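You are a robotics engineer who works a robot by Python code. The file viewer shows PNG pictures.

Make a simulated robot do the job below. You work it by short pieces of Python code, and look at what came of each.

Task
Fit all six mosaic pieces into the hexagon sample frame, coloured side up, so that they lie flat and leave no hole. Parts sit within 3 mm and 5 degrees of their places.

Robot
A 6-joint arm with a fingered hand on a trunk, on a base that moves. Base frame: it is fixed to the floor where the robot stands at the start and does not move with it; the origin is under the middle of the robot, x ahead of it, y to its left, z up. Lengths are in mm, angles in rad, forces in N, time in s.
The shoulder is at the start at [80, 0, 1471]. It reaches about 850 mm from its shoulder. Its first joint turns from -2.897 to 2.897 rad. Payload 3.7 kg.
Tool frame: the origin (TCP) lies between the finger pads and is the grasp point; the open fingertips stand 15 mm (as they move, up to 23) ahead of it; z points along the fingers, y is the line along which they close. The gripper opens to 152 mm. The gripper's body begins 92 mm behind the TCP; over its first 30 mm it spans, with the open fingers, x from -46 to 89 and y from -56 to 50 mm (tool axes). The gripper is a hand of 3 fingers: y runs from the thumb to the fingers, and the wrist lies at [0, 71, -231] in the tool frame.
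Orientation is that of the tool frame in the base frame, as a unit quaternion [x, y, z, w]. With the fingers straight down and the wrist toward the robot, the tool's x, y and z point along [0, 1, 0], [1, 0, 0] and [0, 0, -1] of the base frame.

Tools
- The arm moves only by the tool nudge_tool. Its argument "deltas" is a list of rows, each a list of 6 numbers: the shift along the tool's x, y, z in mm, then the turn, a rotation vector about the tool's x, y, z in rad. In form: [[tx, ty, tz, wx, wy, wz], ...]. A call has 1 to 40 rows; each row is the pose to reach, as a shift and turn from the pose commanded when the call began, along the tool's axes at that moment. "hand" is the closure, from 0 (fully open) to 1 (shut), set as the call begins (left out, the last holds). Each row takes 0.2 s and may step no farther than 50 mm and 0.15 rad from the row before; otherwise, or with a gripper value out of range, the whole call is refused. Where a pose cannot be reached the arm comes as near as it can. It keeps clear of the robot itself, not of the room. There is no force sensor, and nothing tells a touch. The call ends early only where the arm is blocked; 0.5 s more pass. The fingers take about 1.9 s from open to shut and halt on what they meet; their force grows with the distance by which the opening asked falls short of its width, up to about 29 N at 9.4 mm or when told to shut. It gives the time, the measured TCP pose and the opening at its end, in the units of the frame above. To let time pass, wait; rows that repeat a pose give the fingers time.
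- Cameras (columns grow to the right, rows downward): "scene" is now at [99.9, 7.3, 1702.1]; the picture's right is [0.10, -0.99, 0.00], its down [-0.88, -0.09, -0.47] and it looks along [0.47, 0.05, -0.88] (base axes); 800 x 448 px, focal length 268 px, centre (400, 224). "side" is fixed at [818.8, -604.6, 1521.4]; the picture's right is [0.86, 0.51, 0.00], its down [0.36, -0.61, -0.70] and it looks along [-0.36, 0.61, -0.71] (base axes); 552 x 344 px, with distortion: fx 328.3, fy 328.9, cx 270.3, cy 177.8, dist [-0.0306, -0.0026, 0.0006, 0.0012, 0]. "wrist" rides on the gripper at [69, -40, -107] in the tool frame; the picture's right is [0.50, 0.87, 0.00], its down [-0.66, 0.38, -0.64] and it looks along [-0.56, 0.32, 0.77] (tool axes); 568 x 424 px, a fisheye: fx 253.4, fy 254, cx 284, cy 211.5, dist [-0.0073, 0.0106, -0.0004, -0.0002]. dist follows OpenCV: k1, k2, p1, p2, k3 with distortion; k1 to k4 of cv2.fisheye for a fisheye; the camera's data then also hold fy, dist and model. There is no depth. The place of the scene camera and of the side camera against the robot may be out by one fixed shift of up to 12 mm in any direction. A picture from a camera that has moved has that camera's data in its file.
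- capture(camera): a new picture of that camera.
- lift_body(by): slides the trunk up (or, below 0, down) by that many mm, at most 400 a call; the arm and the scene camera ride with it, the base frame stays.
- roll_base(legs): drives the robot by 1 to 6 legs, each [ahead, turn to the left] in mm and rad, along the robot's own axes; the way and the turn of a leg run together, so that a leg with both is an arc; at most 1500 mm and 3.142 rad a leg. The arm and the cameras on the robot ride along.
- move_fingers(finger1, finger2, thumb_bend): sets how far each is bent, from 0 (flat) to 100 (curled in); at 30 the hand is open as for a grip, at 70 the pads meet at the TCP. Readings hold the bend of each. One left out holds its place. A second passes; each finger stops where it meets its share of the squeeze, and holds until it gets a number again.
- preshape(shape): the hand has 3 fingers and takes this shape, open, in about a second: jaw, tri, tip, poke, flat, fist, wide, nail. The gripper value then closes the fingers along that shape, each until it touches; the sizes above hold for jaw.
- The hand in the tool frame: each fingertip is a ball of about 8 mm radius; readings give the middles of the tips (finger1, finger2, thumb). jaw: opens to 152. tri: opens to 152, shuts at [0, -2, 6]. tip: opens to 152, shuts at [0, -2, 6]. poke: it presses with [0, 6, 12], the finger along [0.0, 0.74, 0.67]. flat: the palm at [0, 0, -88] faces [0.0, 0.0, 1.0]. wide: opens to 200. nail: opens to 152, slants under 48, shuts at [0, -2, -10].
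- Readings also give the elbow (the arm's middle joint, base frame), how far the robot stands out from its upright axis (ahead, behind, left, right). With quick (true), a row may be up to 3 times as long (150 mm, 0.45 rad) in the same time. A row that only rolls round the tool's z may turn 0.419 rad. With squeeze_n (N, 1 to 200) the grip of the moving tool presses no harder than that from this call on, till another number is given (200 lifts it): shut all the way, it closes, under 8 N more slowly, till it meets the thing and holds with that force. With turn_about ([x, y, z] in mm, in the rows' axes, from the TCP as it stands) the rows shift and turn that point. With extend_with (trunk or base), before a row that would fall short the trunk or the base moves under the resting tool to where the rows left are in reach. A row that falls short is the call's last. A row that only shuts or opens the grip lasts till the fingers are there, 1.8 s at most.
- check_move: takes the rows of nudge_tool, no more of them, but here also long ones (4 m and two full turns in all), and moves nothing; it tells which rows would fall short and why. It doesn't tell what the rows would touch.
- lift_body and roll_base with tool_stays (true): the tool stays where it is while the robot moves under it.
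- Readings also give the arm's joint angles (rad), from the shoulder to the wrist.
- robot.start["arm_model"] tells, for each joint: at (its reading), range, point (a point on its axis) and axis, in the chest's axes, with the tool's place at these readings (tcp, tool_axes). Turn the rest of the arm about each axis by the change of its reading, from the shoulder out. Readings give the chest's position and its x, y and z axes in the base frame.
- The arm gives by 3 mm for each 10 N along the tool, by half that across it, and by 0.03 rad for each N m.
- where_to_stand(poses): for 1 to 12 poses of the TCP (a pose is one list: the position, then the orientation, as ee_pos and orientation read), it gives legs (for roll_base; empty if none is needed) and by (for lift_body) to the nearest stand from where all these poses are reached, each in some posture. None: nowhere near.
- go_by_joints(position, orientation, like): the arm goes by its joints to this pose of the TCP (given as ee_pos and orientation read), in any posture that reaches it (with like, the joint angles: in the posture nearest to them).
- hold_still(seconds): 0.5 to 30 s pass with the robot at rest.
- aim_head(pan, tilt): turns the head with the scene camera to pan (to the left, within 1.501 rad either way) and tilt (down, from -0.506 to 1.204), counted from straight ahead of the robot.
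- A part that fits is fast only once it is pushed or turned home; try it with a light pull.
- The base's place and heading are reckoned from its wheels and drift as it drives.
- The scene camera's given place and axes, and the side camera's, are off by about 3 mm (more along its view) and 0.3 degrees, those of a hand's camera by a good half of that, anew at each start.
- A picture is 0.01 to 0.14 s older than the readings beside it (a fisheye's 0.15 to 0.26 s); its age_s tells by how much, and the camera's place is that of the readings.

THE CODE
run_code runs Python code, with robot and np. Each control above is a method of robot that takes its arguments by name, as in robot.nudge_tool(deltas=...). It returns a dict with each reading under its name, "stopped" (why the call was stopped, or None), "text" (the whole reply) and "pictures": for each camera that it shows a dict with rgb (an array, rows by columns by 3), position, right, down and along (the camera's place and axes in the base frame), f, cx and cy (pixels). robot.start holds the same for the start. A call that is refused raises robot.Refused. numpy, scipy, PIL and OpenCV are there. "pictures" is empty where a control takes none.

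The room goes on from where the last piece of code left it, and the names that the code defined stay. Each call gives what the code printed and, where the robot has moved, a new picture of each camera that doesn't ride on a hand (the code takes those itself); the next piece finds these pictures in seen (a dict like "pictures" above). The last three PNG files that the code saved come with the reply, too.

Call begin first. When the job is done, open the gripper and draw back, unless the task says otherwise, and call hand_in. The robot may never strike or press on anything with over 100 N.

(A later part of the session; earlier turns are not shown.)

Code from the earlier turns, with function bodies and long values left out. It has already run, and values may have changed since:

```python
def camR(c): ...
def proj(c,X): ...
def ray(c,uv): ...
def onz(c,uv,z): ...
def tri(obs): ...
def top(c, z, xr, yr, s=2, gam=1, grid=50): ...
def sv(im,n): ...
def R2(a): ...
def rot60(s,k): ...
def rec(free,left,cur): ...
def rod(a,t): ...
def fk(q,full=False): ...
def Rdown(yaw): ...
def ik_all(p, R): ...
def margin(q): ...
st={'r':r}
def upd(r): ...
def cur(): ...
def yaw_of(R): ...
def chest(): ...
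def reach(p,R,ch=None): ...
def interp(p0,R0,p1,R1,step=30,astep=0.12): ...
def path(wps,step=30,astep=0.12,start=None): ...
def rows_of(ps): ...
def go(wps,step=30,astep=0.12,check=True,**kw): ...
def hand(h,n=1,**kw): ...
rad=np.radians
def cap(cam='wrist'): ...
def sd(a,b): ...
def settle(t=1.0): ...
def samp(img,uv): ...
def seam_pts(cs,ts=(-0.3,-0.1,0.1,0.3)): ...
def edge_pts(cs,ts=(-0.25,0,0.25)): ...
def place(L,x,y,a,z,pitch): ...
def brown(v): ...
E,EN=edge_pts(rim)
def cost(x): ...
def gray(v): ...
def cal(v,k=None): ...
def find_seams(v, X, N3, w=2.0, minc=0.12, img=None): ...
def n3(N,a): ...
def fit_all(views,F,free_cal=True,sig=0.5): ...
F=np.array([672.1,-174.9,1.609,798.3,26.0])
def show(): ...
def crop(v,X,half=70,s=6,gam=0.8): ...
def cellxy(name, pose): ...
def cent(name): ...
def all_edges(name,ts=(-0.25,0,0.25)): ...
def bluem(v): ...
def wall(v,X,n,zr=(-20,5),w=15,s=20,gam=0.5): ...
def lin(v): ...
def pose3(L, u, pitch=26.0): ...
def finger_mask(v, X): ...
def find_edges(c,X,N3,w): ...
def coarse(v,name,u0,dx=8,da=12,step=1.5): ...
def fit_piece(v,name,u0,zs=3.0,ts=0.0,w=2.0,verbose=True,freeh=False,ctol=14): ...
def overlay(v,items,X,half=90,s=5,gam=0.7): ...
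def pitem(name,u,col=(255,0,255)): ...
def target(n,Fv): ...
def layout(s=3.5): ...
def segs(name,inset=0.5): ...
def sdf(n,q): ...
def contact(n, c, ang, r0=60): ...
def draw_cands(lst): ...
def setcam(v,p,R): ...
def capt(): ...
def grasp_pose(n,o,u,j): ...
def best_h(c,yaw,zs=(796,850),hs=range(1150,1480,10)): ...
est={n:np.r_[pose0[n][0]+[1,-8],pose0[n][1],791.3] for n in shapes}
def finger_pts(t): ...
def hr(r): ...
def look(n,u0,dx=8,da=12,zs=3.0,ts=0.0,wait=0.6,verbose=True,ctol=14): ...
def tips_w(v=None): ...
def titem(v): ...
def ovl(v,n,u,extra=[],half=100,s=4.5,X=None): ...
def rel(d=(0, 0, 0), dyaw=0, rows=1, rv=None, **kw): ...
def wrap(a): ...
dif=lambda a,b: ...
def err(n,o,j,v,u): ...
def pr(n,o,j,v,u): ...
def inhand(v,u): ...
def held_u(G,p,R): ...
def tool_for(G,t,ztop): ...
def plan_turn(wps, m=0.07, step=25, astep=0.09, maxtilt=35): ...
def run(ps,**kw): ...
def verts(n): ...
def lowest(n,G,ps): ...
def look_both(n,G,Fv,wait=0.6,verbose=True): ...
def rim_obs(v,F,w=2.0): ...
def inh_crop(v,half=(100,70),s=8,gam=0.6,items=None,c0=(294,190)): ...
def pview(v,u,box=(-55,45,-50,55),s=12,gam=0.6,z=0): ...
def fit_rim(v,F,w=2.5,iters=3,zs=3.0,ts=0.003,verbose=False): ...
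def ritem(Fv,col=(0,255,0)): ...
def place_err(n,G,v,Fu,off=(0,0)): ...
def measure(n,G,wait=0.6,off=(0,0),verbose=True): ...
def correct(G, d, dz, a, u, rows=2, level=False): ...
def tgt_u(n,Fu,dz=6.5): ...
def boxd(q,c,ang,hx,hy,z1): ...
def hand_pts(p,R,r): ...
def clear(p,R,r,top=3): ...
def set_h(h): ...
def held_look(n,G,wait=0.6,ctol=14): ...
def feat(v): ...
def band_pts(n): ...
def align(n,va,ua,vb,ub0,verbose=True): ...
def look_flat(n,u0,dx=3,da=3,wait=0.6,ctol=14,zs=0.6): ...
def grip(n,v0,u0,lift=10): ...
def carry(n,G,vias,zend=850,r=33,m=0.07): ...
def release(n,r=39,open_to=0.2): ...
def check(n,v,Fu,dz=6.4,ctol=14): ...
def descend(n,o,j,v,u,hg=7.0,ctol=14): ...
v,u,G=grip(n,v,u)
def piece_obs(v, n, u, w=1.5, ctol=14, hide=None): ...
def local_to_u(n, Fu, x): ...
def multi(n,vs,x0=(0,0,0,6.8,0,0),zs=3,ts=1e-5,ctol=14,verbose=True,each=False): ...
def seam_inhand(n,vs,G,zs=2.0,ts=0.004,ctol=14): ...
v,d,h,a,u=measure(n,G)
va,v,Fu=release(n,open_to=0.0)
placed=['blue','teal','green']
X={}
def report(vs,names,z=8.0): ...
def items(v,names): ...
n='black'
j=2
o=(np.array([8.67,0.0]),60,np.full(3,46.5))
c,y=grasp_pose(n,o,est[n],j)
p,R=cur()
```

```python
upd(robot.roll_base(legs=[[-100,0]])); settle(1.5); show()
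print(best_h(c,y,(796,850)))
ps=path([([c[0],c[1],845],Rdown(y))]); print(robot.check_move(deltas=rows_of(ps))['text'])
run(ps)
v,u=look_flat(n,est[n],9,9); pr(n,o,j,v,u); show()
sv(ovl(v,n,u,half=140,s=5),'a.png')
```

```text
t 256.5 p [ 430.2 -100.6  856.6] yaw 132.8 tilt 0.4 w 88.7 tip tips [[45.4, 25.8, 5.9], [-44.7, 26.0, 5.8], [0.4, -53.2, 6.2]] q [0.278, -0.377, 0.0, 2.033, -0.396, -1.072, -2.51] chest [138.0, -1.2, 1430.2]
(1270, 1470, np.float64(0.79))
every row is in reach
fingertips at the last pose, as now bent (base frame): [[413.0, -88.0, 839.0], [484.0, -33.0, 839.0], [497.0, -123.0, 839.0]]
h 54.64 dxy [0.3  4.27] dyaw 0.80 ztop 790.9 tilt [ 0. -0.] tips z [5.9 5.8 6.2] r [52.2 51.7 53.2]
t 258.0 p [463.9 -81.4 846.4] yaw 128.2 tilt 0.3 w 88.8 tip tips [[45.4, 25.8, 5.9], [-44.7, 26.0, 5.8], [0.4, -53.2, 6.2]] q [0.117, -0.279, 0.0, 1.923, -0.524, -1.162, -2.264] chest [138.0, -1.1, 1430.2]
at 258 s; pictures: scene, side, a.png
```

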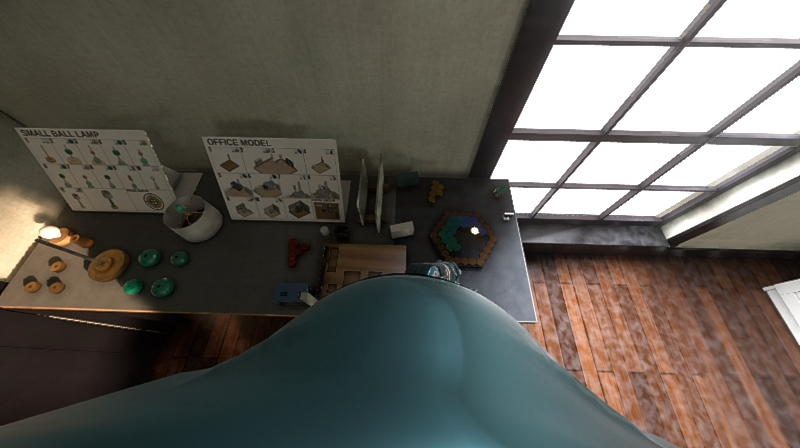

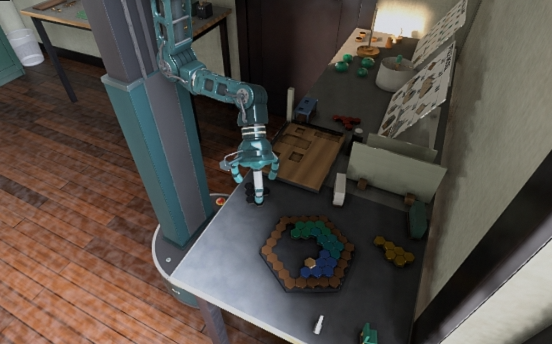

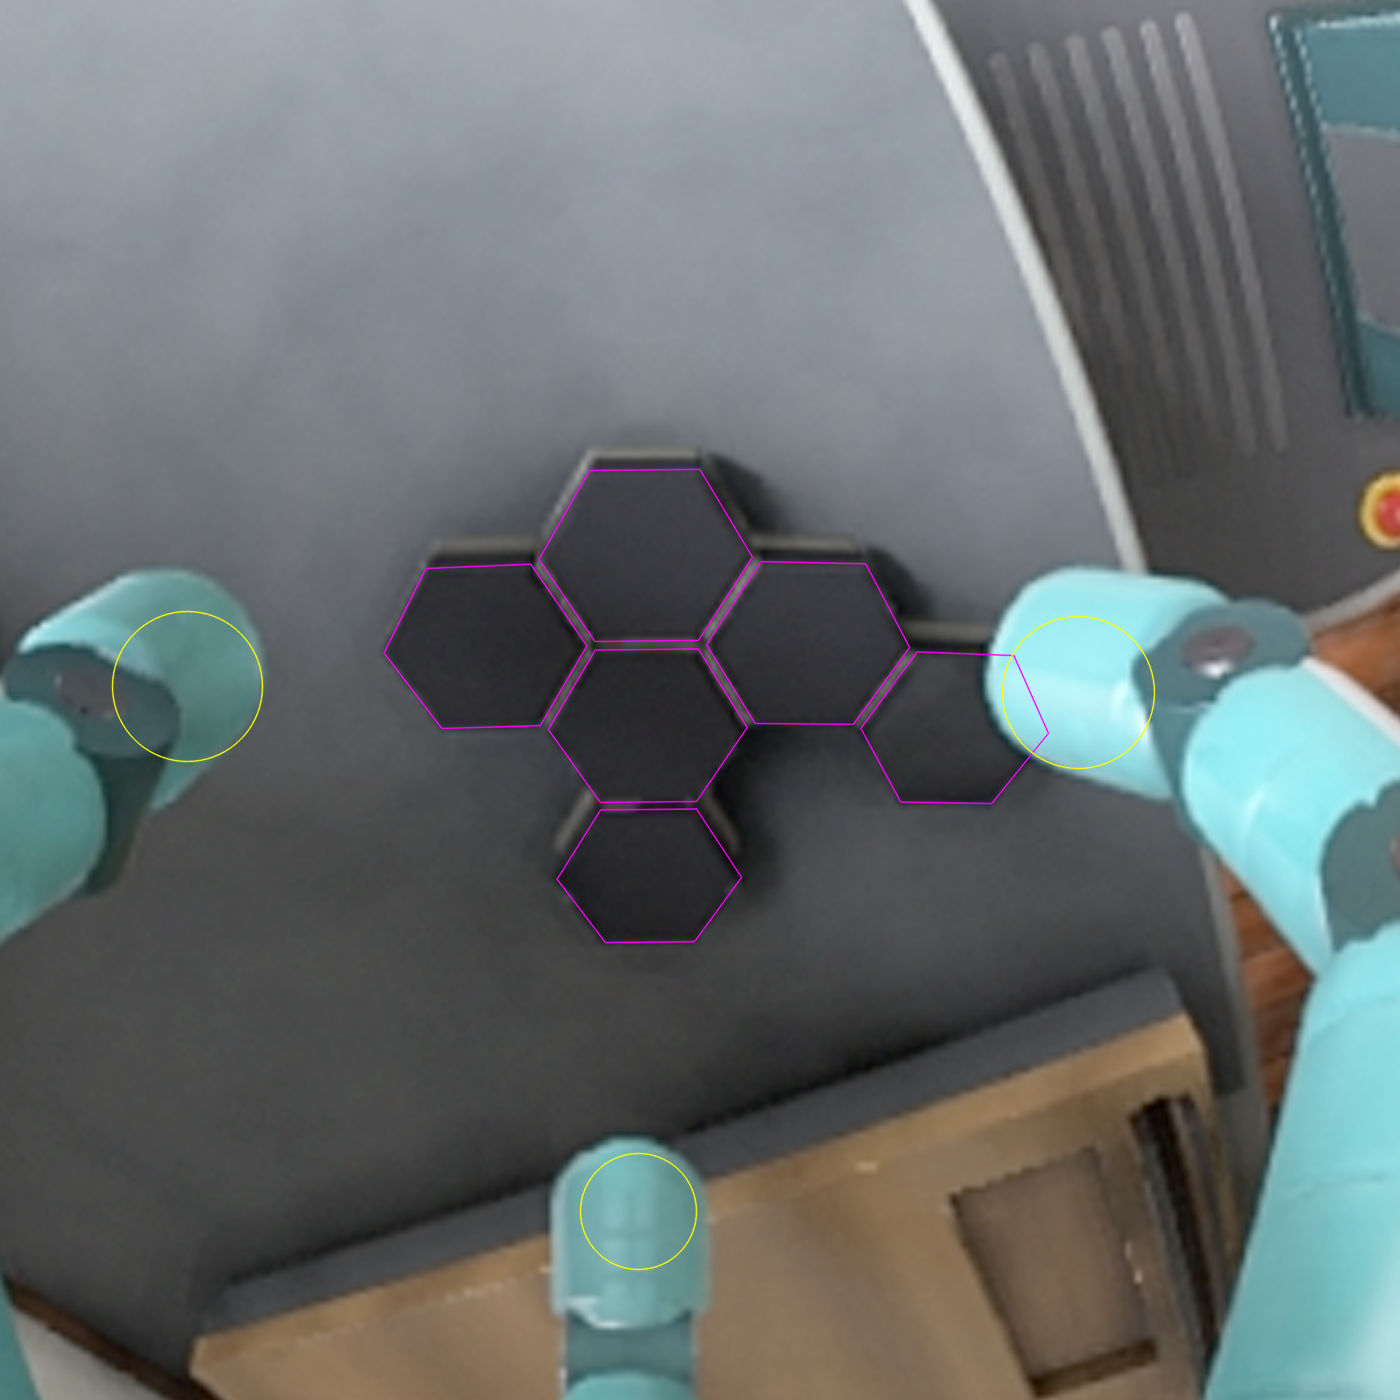

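```python
v,u=descend(n,o,j,v,u,hg=6.8); show()
v,u,G=grip(n,v,u); vg,ug_=v,u
seam_inhand(n,[v],G); seam_inhand(n,[v],G,zs=0.01)
pt,Rt=tool_for(G,target(n,F),830); print(pt,np.degrees(yaw_of(Rt)),best_h(pt,yaw_of(Rt),(810,850)))
```

```text
h 19.37 dxy [ 0.13 -0.7 ] dyaw -0.18 ztop 790.4 tilt [-0.  0.] tips z [5.9 5.8 6.2] r [52.2 51.7 53.2]
h 6.83 dxy [-0.17  0.44] dyaw -0.11 ztop 791.1 tilt [0. 0.] tips z [5.9 5.8 6.2] r [52.2 51.7 53.2]
t 261.4 p [464.2 -78.  798.2] yaw 128.8 tilt 0.2 w 88.8 tip tips [[45.4, 25.8, 5.9], [-44.7, 26.0, 5.8], [0.4, -53.2, 6.2]] q [0.106, -0.257, 0.0, 1.723, -0.564, -1.012, -2.161] chest [138.1, -1.1, 1430.2]
align rms 2.27 of 3.31 gain 0.76 moved on closing [ 0.21 -0.35  0.26] [ 0.01 -1.15  0.43]
G [7.46 4.39 6.28] tips r [45.8 44.3 43.7]
align rms 0.93 of 3.78 gain 0.99 moved on lifting [-0.08  0.04  0.12] [ 0.04  0.04 -0.02]
seam in-hand n [34] rms 0.52 dG [-0.52 -0.02 -0.16] [-0.92 -0.08 -0.57]
seam in-hand n [33] rms 0.54 dG [ 0.09 -0.46 -1.2 ] [-0.23 -0.08 -0.45]
[ 626.862191   -176.79833816  836.48516282] 92.32634743486379 (1230, 1470, np.float64(0.72))
at 266 s; pictures: scene, side, a.png
```

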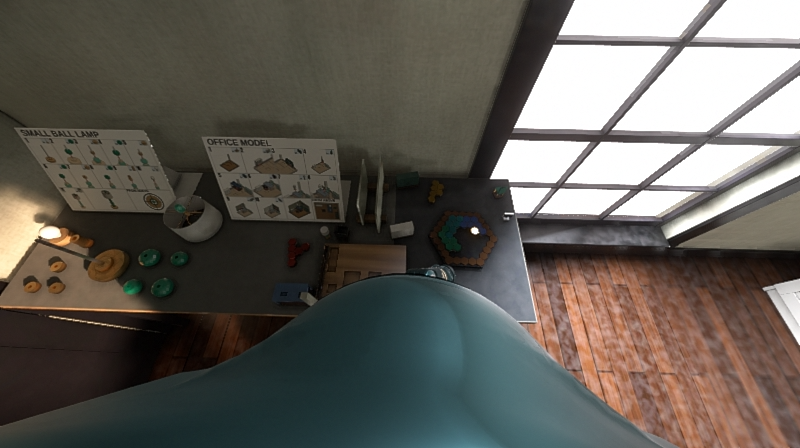

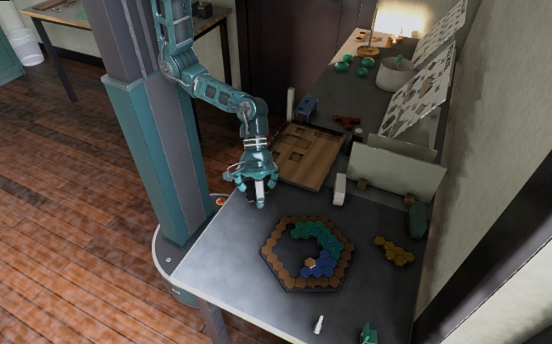

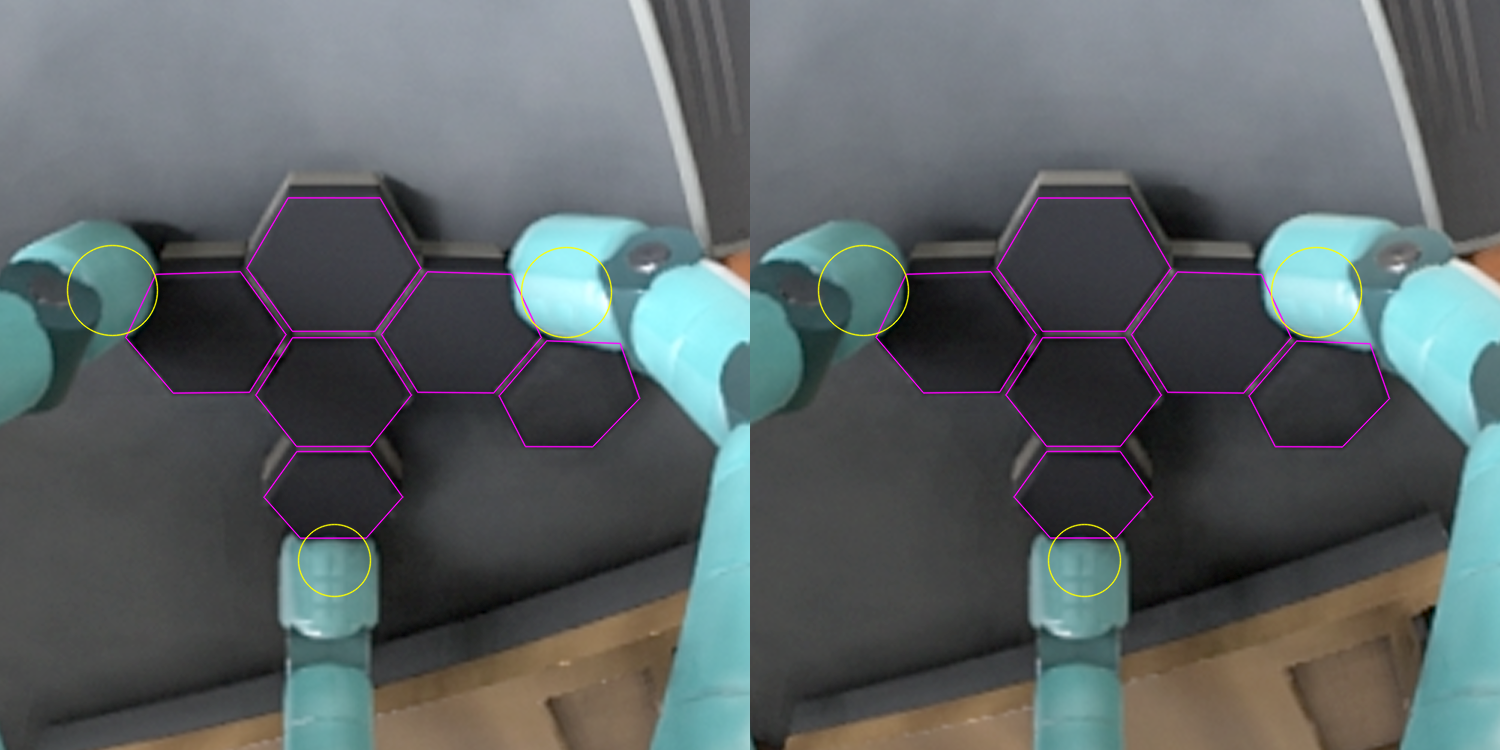

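```python
uf=held_u(G,*vg['tool']); uf[4:]=0; uf[3]=vg['tool'][0][2]-6.8
uf=fit_piece(vg,n,uf,zs=0.05,w=1.5); G=inhand(vg,uf); print(G[0]); seam_inhand(n,[vg],G,zs=0.01,ts=1e-4)
p,R=cur(); y0=yaw_of(R)
ps=carry(n,G,[([p[0],p[1],850],y0),([560,-140,850],rad(110))],zend=845,r=45); run(ps)
set_h(1400); show()
settle(0.8); v=capt()
def find_frame(v,F0,dx=8):
    c=cal(v); b=brown(v); best=None
    for a in np.arange(-0.015,0.0151,0.005):
        for x in np.arange(-dx,dx+.1,1.5):
            for y_ in np.arange(-dx,dx+.1,1.5):
                u=np.r_[F0[0]+x,F0[1]+y_,F0[2]+a,797.7]
                s=np.mean(samp(b,proj(c,pose3(E-EN*0.06,u)))-samp(b,proj(c,pose3(E+EN*0.06,u))))
                if best is None or s>best[0]: best=(s,u)
    return fit_rim(v,best[1],verbose=True)
st['F']=find_frame(v,F)
v,d,h,a,u=measure(n,G,wait=0); seam_inhand(n,[v],G,zs=0.01,ts=1e-4)
sv(ovl(v,n,u,[ritem(st['F'])]+items(v,placed),half=190,s=4),'a.png')
```

```text
black n 80 med 0.12 xy [456.15 -78.25] a 8.75 z 801.0 tilt [0. 0.] h [0.5  0.57]
[7.15242857 4.55322984 6.79692417]
seam in-hand n [33] rms 0.52 dG [ 0.11 -0.44 -1.2 ] [-0.    0.   -0.32]
rows 11 tilt max 0.0 ends 0.0 0.0 margin 0.63 max dq 0.14 min elbow 1.12
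to [ 626.7 -176.9  836.8] 92.2 lowest 828.0 clear ('office', 32.1)
t 270.3 p [ 624.9 -176.5  844.7] yaw 92.4 tilt 0.2 w 71.9 tip tips [[39.2, 23.6, 5.8], [-38.2, 22.4, 6.0], [0.1, -43.7, 6.7]] q [0.251, 0.361, 0.0, 1.271, -0.674, -1.433, -1.838] chest [138.8, -0.9, 1401.8]
rim n 38 rms 0.21 [ 673.545 -175.167    1.608  797.328] tilt [0.09 0.06] sd [0.15 0.1  0.21]
rim n 39 rms 0.19 [ 673.494 -175.127    1.608  797.411] tilt [0.09 0.08] sd [0.15 0.09 0.21]
err xy [ 1.78 -0.2 ] yaw -0.17 bottom over rim 31.03 tilt [-0.27  0.14] | in-hand fit [ 0.14 -0.67 -1.09] [1.31 0.65 0.61]
seam in-hand n [35] rms 0.47 dG [-0.05 -0.4  -1.2 ] [-0.    0.    0.01]
at 271 s; pictures: scene, side, a.png
```

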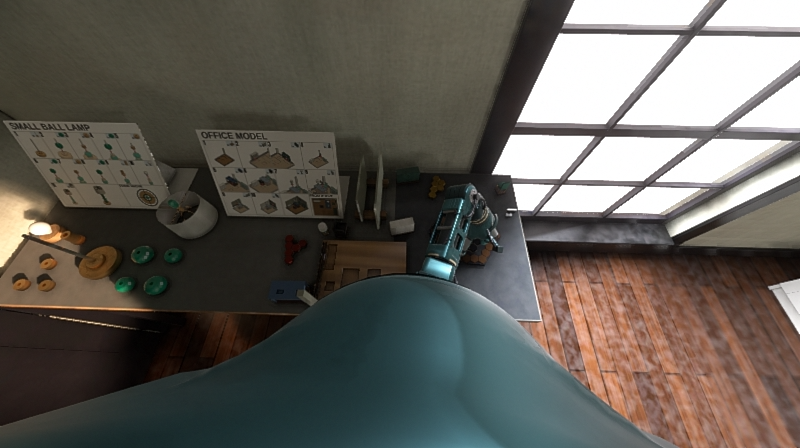

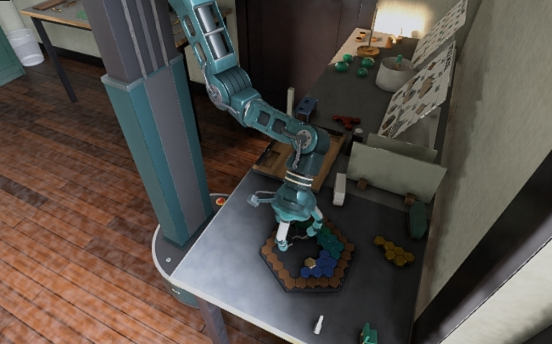

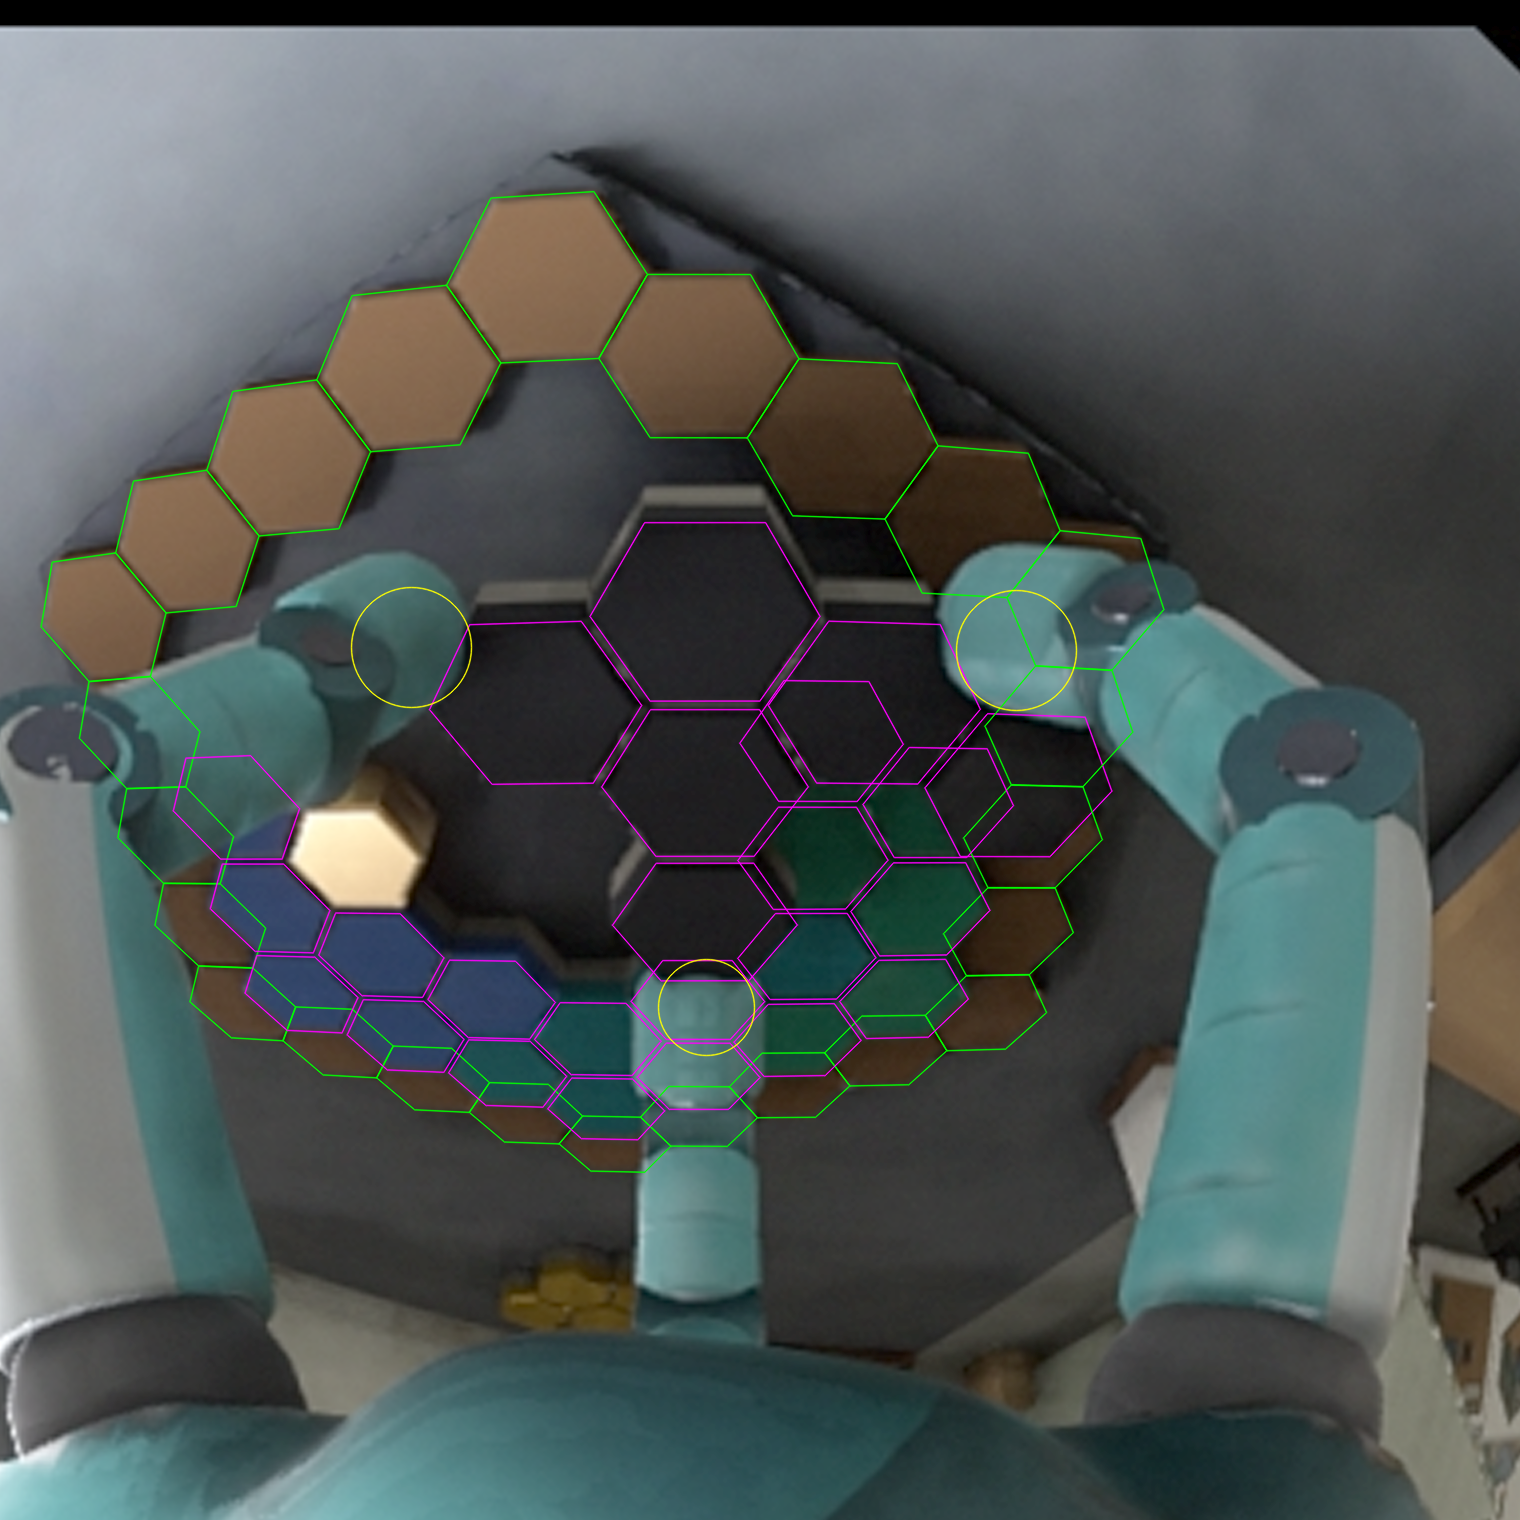

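```python
off=np.array([0.0,-1.2])
d,h,a,u=place_err(n,G,v,st['F'],off)
correct(G,d,12.5-h,a,u,rows=4,level=True); v,d,h,a,u=measure(n,G,off=off)
if np.linalg.norm(d)>0.6: correct(G,d*0.8,0,a,u); v,d,h,a,u=measure(n,G,off=off)
correct(G,d*0.7,4.5-h,a*0.7,u,rows=5); v,d,h,a,u=measure(n,G,off=off); show()
seam_inhand(n,[v],G,zs=0.01)
sv(inh_crop(v,(135,100),6,items=[pitem(n,u),ritem(st['F'])],c0=(290,180)),'a.png')
```

```text
rim n 39 rms 0.22 [ 673.355 -175.056    1.608  797.899] tilt [-0.14  0.36] sd [0.19 0.24 0.21]
err xy [-0.73  0.29] yaw 0.23 bottom over rim 12.05 tilt [-0.29 -0.33] | in-hand fit [ 0.69 -0.8  -1.49] [0.25 2.19 1.19]
rim n 38 rms 0.19 [ 672.73  -174.888    1.606  797.146] tilt [-0.11  0.32] sd [0.15 0.15 0.19]
err xy [ 0.5  -0.55] yaw -0.25 bottom over rim 11.56 tilt [-0.24 -0.33] | in-hand fit [-1.19  0.39  0.89] [-0.99  2.64  1.19]
rim n 39 rms 0.19 [ 672.968 -175.038    1.609  796.923] tilt [-0.03  0.29] sd [0.15 0.15 0.16]
err xy [-0.74  0.16] yaw 0.28 bottom over rim 5.62 tilt [-0.24 -0.24] | in-hand fit [-0.3   0.07 -0.54] [-1.32  2.57  0.74]
t 276.6 p [ 627.9 -178.1  819.6] yaw 91.9 tilt 0.3 w 72.0 tip tips [[39.2, 23.6, 5.8], [-38.2, 22.4, 6.0], [0.1, -43.7, 6.7]] q [0.255, 0.38, 0.0, 1.145, -0.684, -1.347, -1.761] chest [139.0, -0.9, 1401.7]
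seam in-hand n [35] rms 0.48 dG [-0.28 -0.26 -1.2 ] [-0.3   0.8  -0.24]
at 277 s; pictures: scene, side, a.png
```

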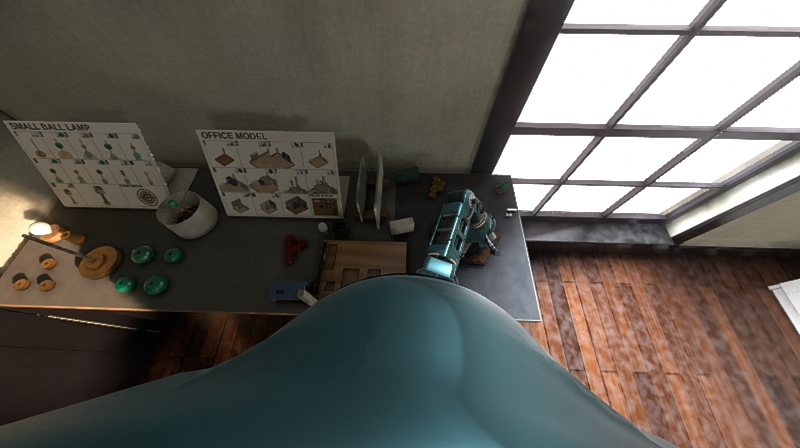

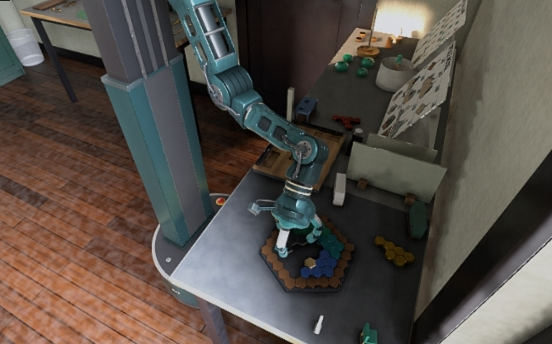

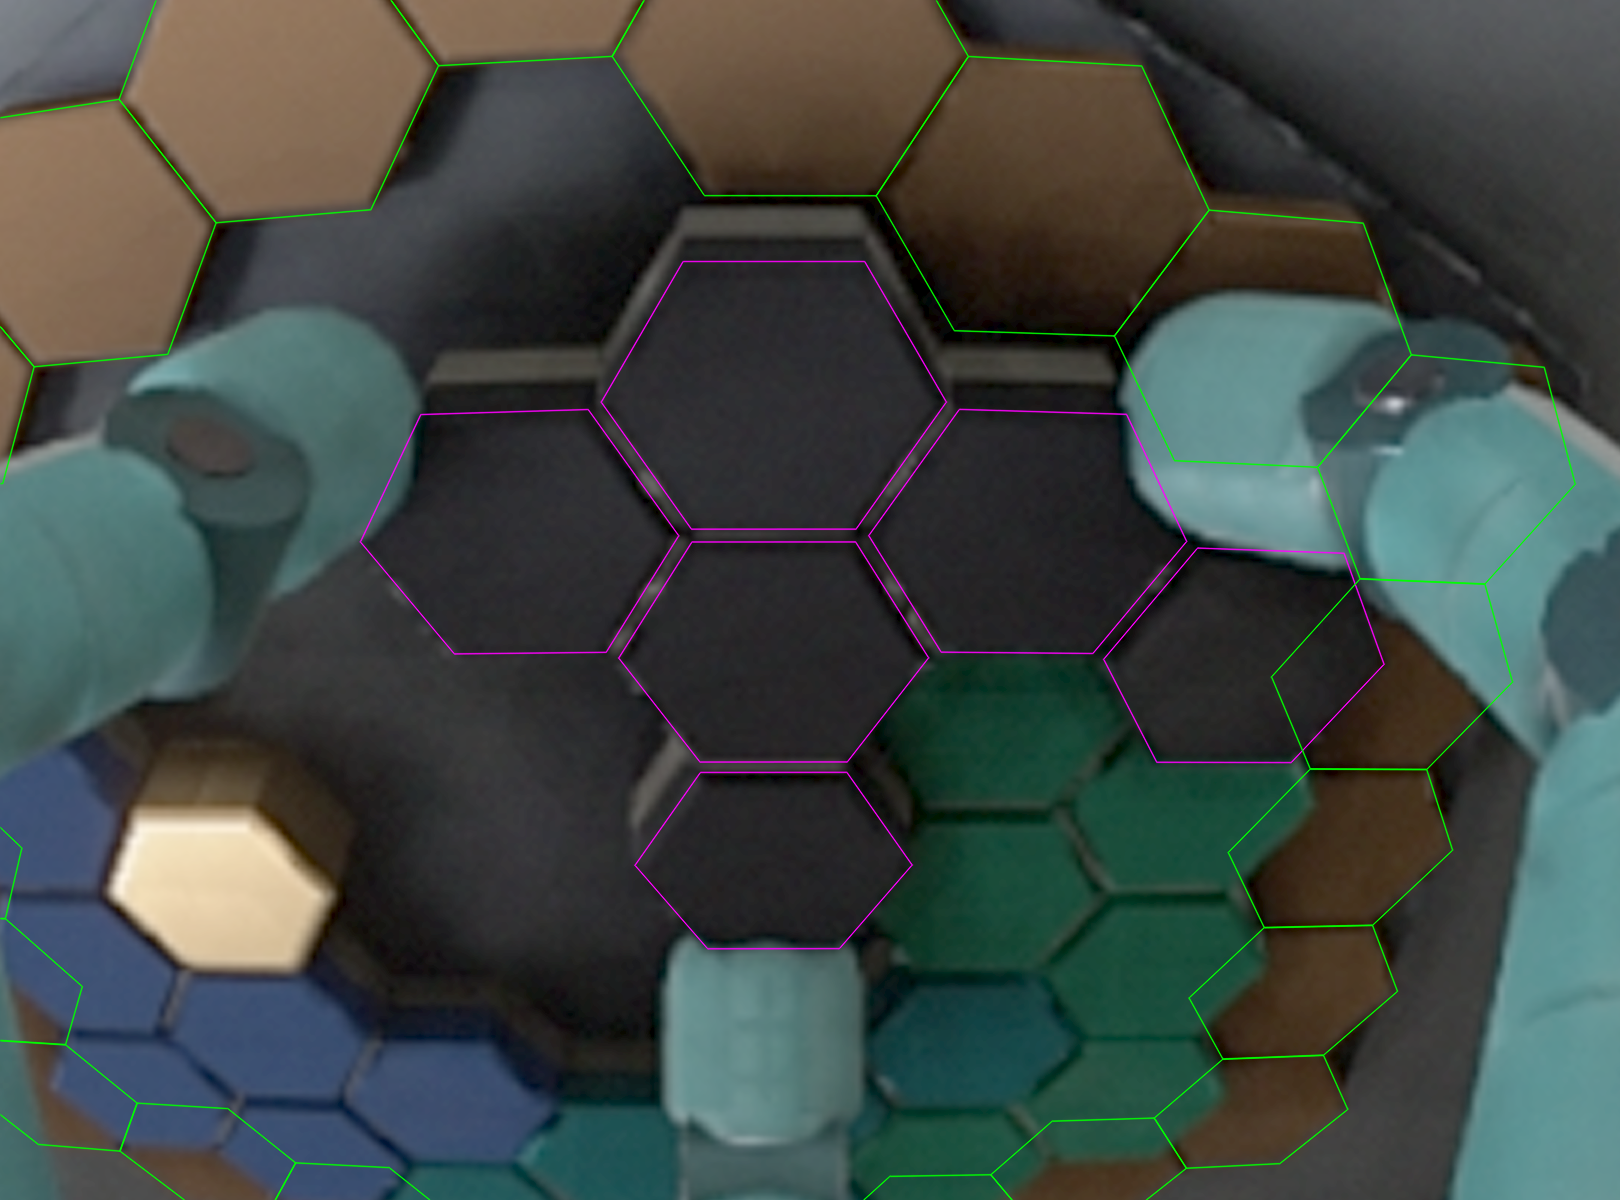

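```python
d,h,a,u=place_err(n,G,v,st['F'])
correct(G,d*0.8,-1.5,a*0.5,u,rows=3); v,d,h,a,u=measure(n,G)
correct(G,d*0.5,0.0-h,a*0.3,u,rows=4); v,d,h,a,u=measure(n,G); show()
sv(inh_crop(v,(135,100),6,items=[pitem(n,u),ritem(st['F'])],c0=(290,180)),'a.png')
```

```text
rim n 39 rms 0.16 [ 672.508 -175.163    1.609  797.809] tilt [-0.05  0.06] sd [0.14 0.14 0.16]
err xy [0.35 0.62] yaw 0.30 bottom over rim 3.90 tilt [-0.26 -0.18] | in-hand fit [ 0.67 -0.92 -1.24] [1.67 1.03 0.84]
rim n 33 rms 0.13 [ 673.063 -174.825    1.608  798.405] tilt [-0.04  0.24] sd [0.18 0.2  0.18]
err xy [0.08 0.23] yaw -0.17 bottom over rim 1.04 tilt [-0.14 -0.05] | in-hand fit [-1.11 -0.25  0.43] [-1.05  1.62  0.54]
t 280.2 p [ 627.9 -176.4  815.8] yaw 92.3 tilt 0.1 w 72.1 tip tips [[39.0, 21.8, 5.6], [-38.2, 22.4, 6.0], [0.1, -43.7, 6.7]] q [0.253, 0.38, 0.0, 1.126, -0.684, -1.332, -1.756] chest [138.8, -0.7, 1401.7]
at 280 s; pictures: scene, side, a.png
```

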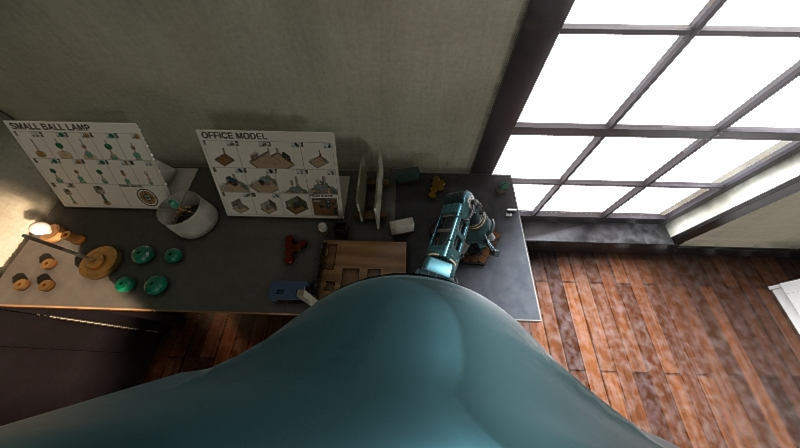

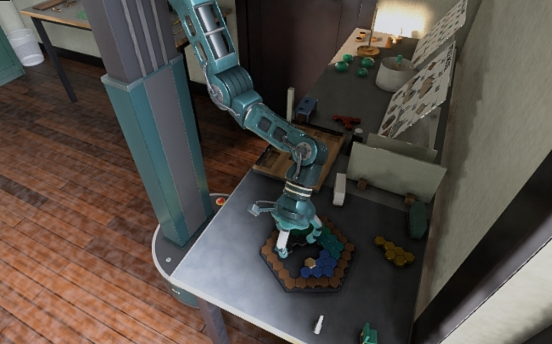

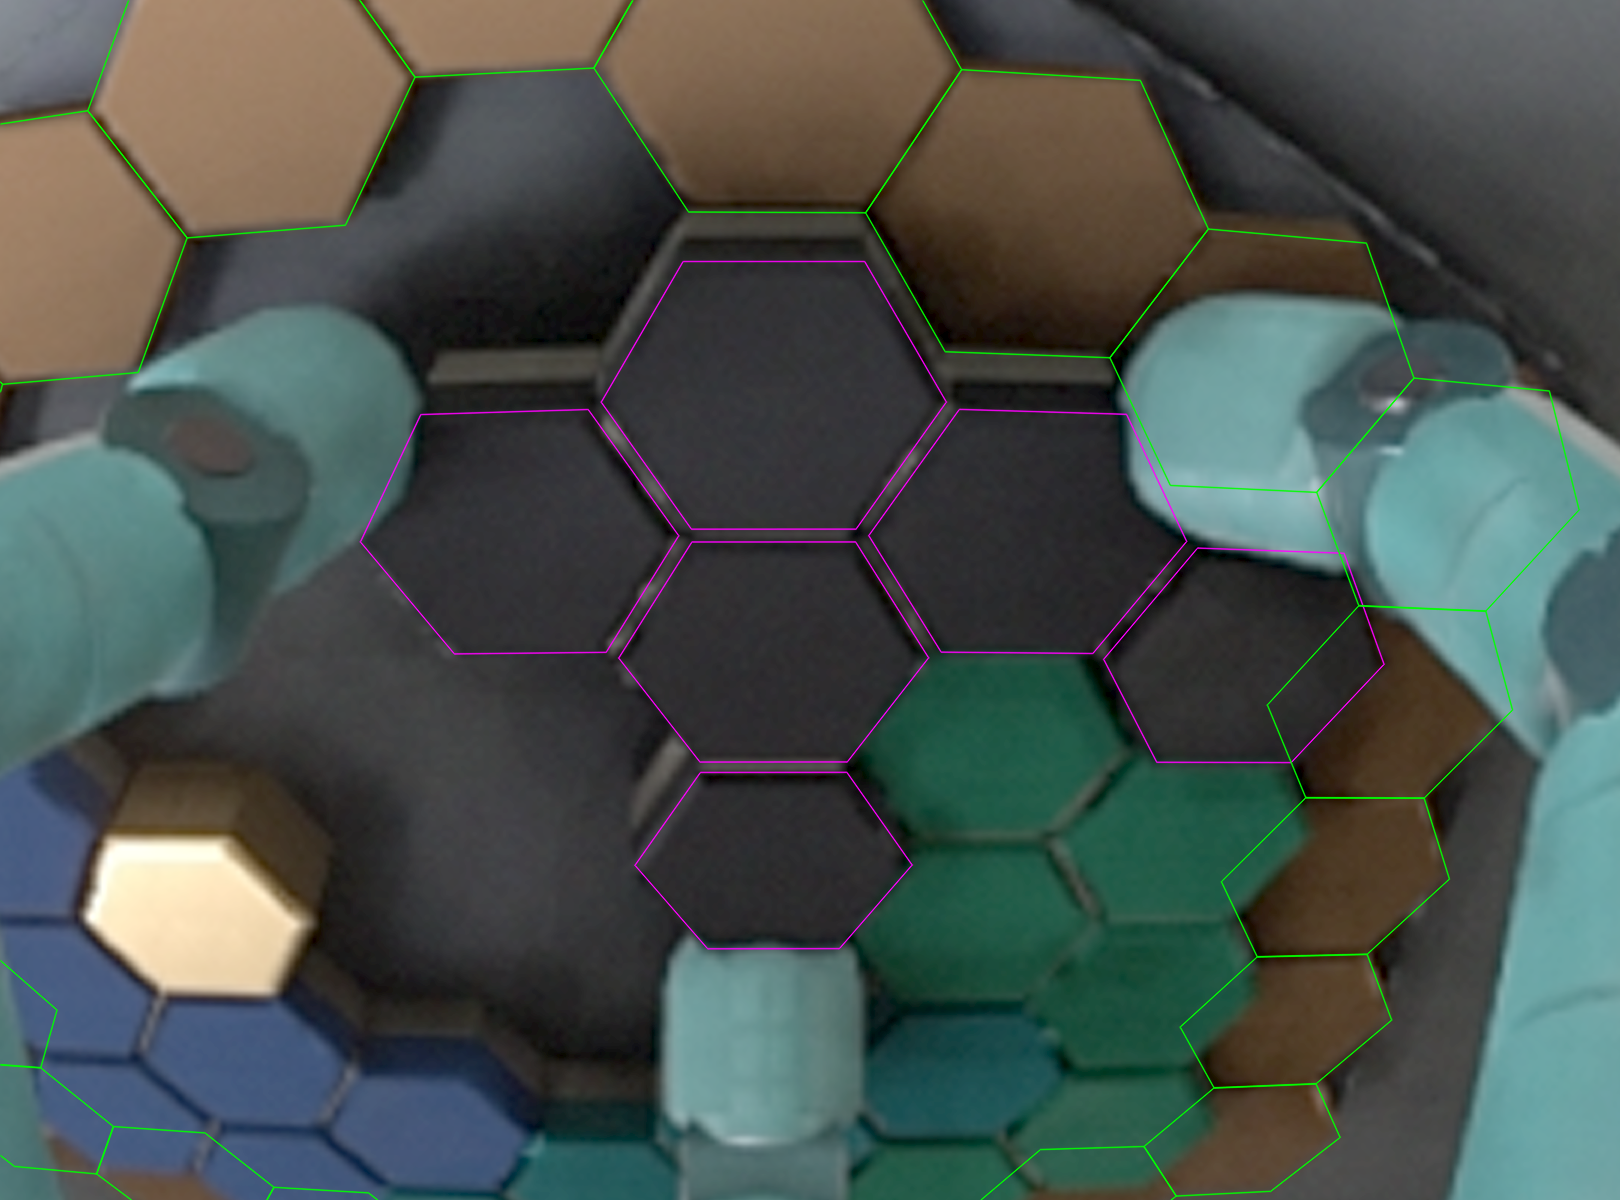

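```python
va,v,Fu=release(n,r=49.5,open_to=0.0)
placed.append('black'); report([v],placed)
sv(overlay(v,items(v,placed)+[ritem(Fu)],[F[0]-10,F[1],800],180,4),'a.png'); sv(inh_crop(va,(135,100),5,c0=(290,180)),'b.png')
```

```text
rim n 51 rms 0.25 [ 673.682 -174.503    1.611  798.197] tilt [0.08 0.26] sd [0.14 0.11 0.2 ]
blue n [34] rms 0.23 off [ 0.54 -0.26] yaw -0.65 top over rim 8.00 tilt [-0.  0.]
     free: blue n [34] rms 0.18 off [ 0.92 -0.22] yaw -0.90 top over rim 7.64 tilt [-0.1  1.2]
teal n [34] rms 0.27 off [ 0.31 -0.45] yaw -1.97 top over rim 8.00 tilt [-0. -0.]
     free: teal n [34] rms 0.21 off [-0.42 -0.98] yaw -1.55 top over rim 8.55 tilt [ 0.  -0.8]
green n [33] rms 0.35 off [ 0.15 -1.46] yaw -0.14 top over rim 8.00 tilt [ 0. -0.]
     free: green n [34] rms 0.26 off [ 0.29 -1.24] yaw 0.04 top over rim 7.67 tilt [2.4 1. ]
black n [35] rms 0.38 off [ 1.33 -1.54] yaw 0.70 top over rim 8.00 tilt [-0.  0.]
     free: black n [35] rms 0.27 off [ 0.76 -1.86] yaw 1.26 top over rim 9.21 tilt [-0.1  2.1]
at 285 s; pictures: scene, side, a.png, b.png
```

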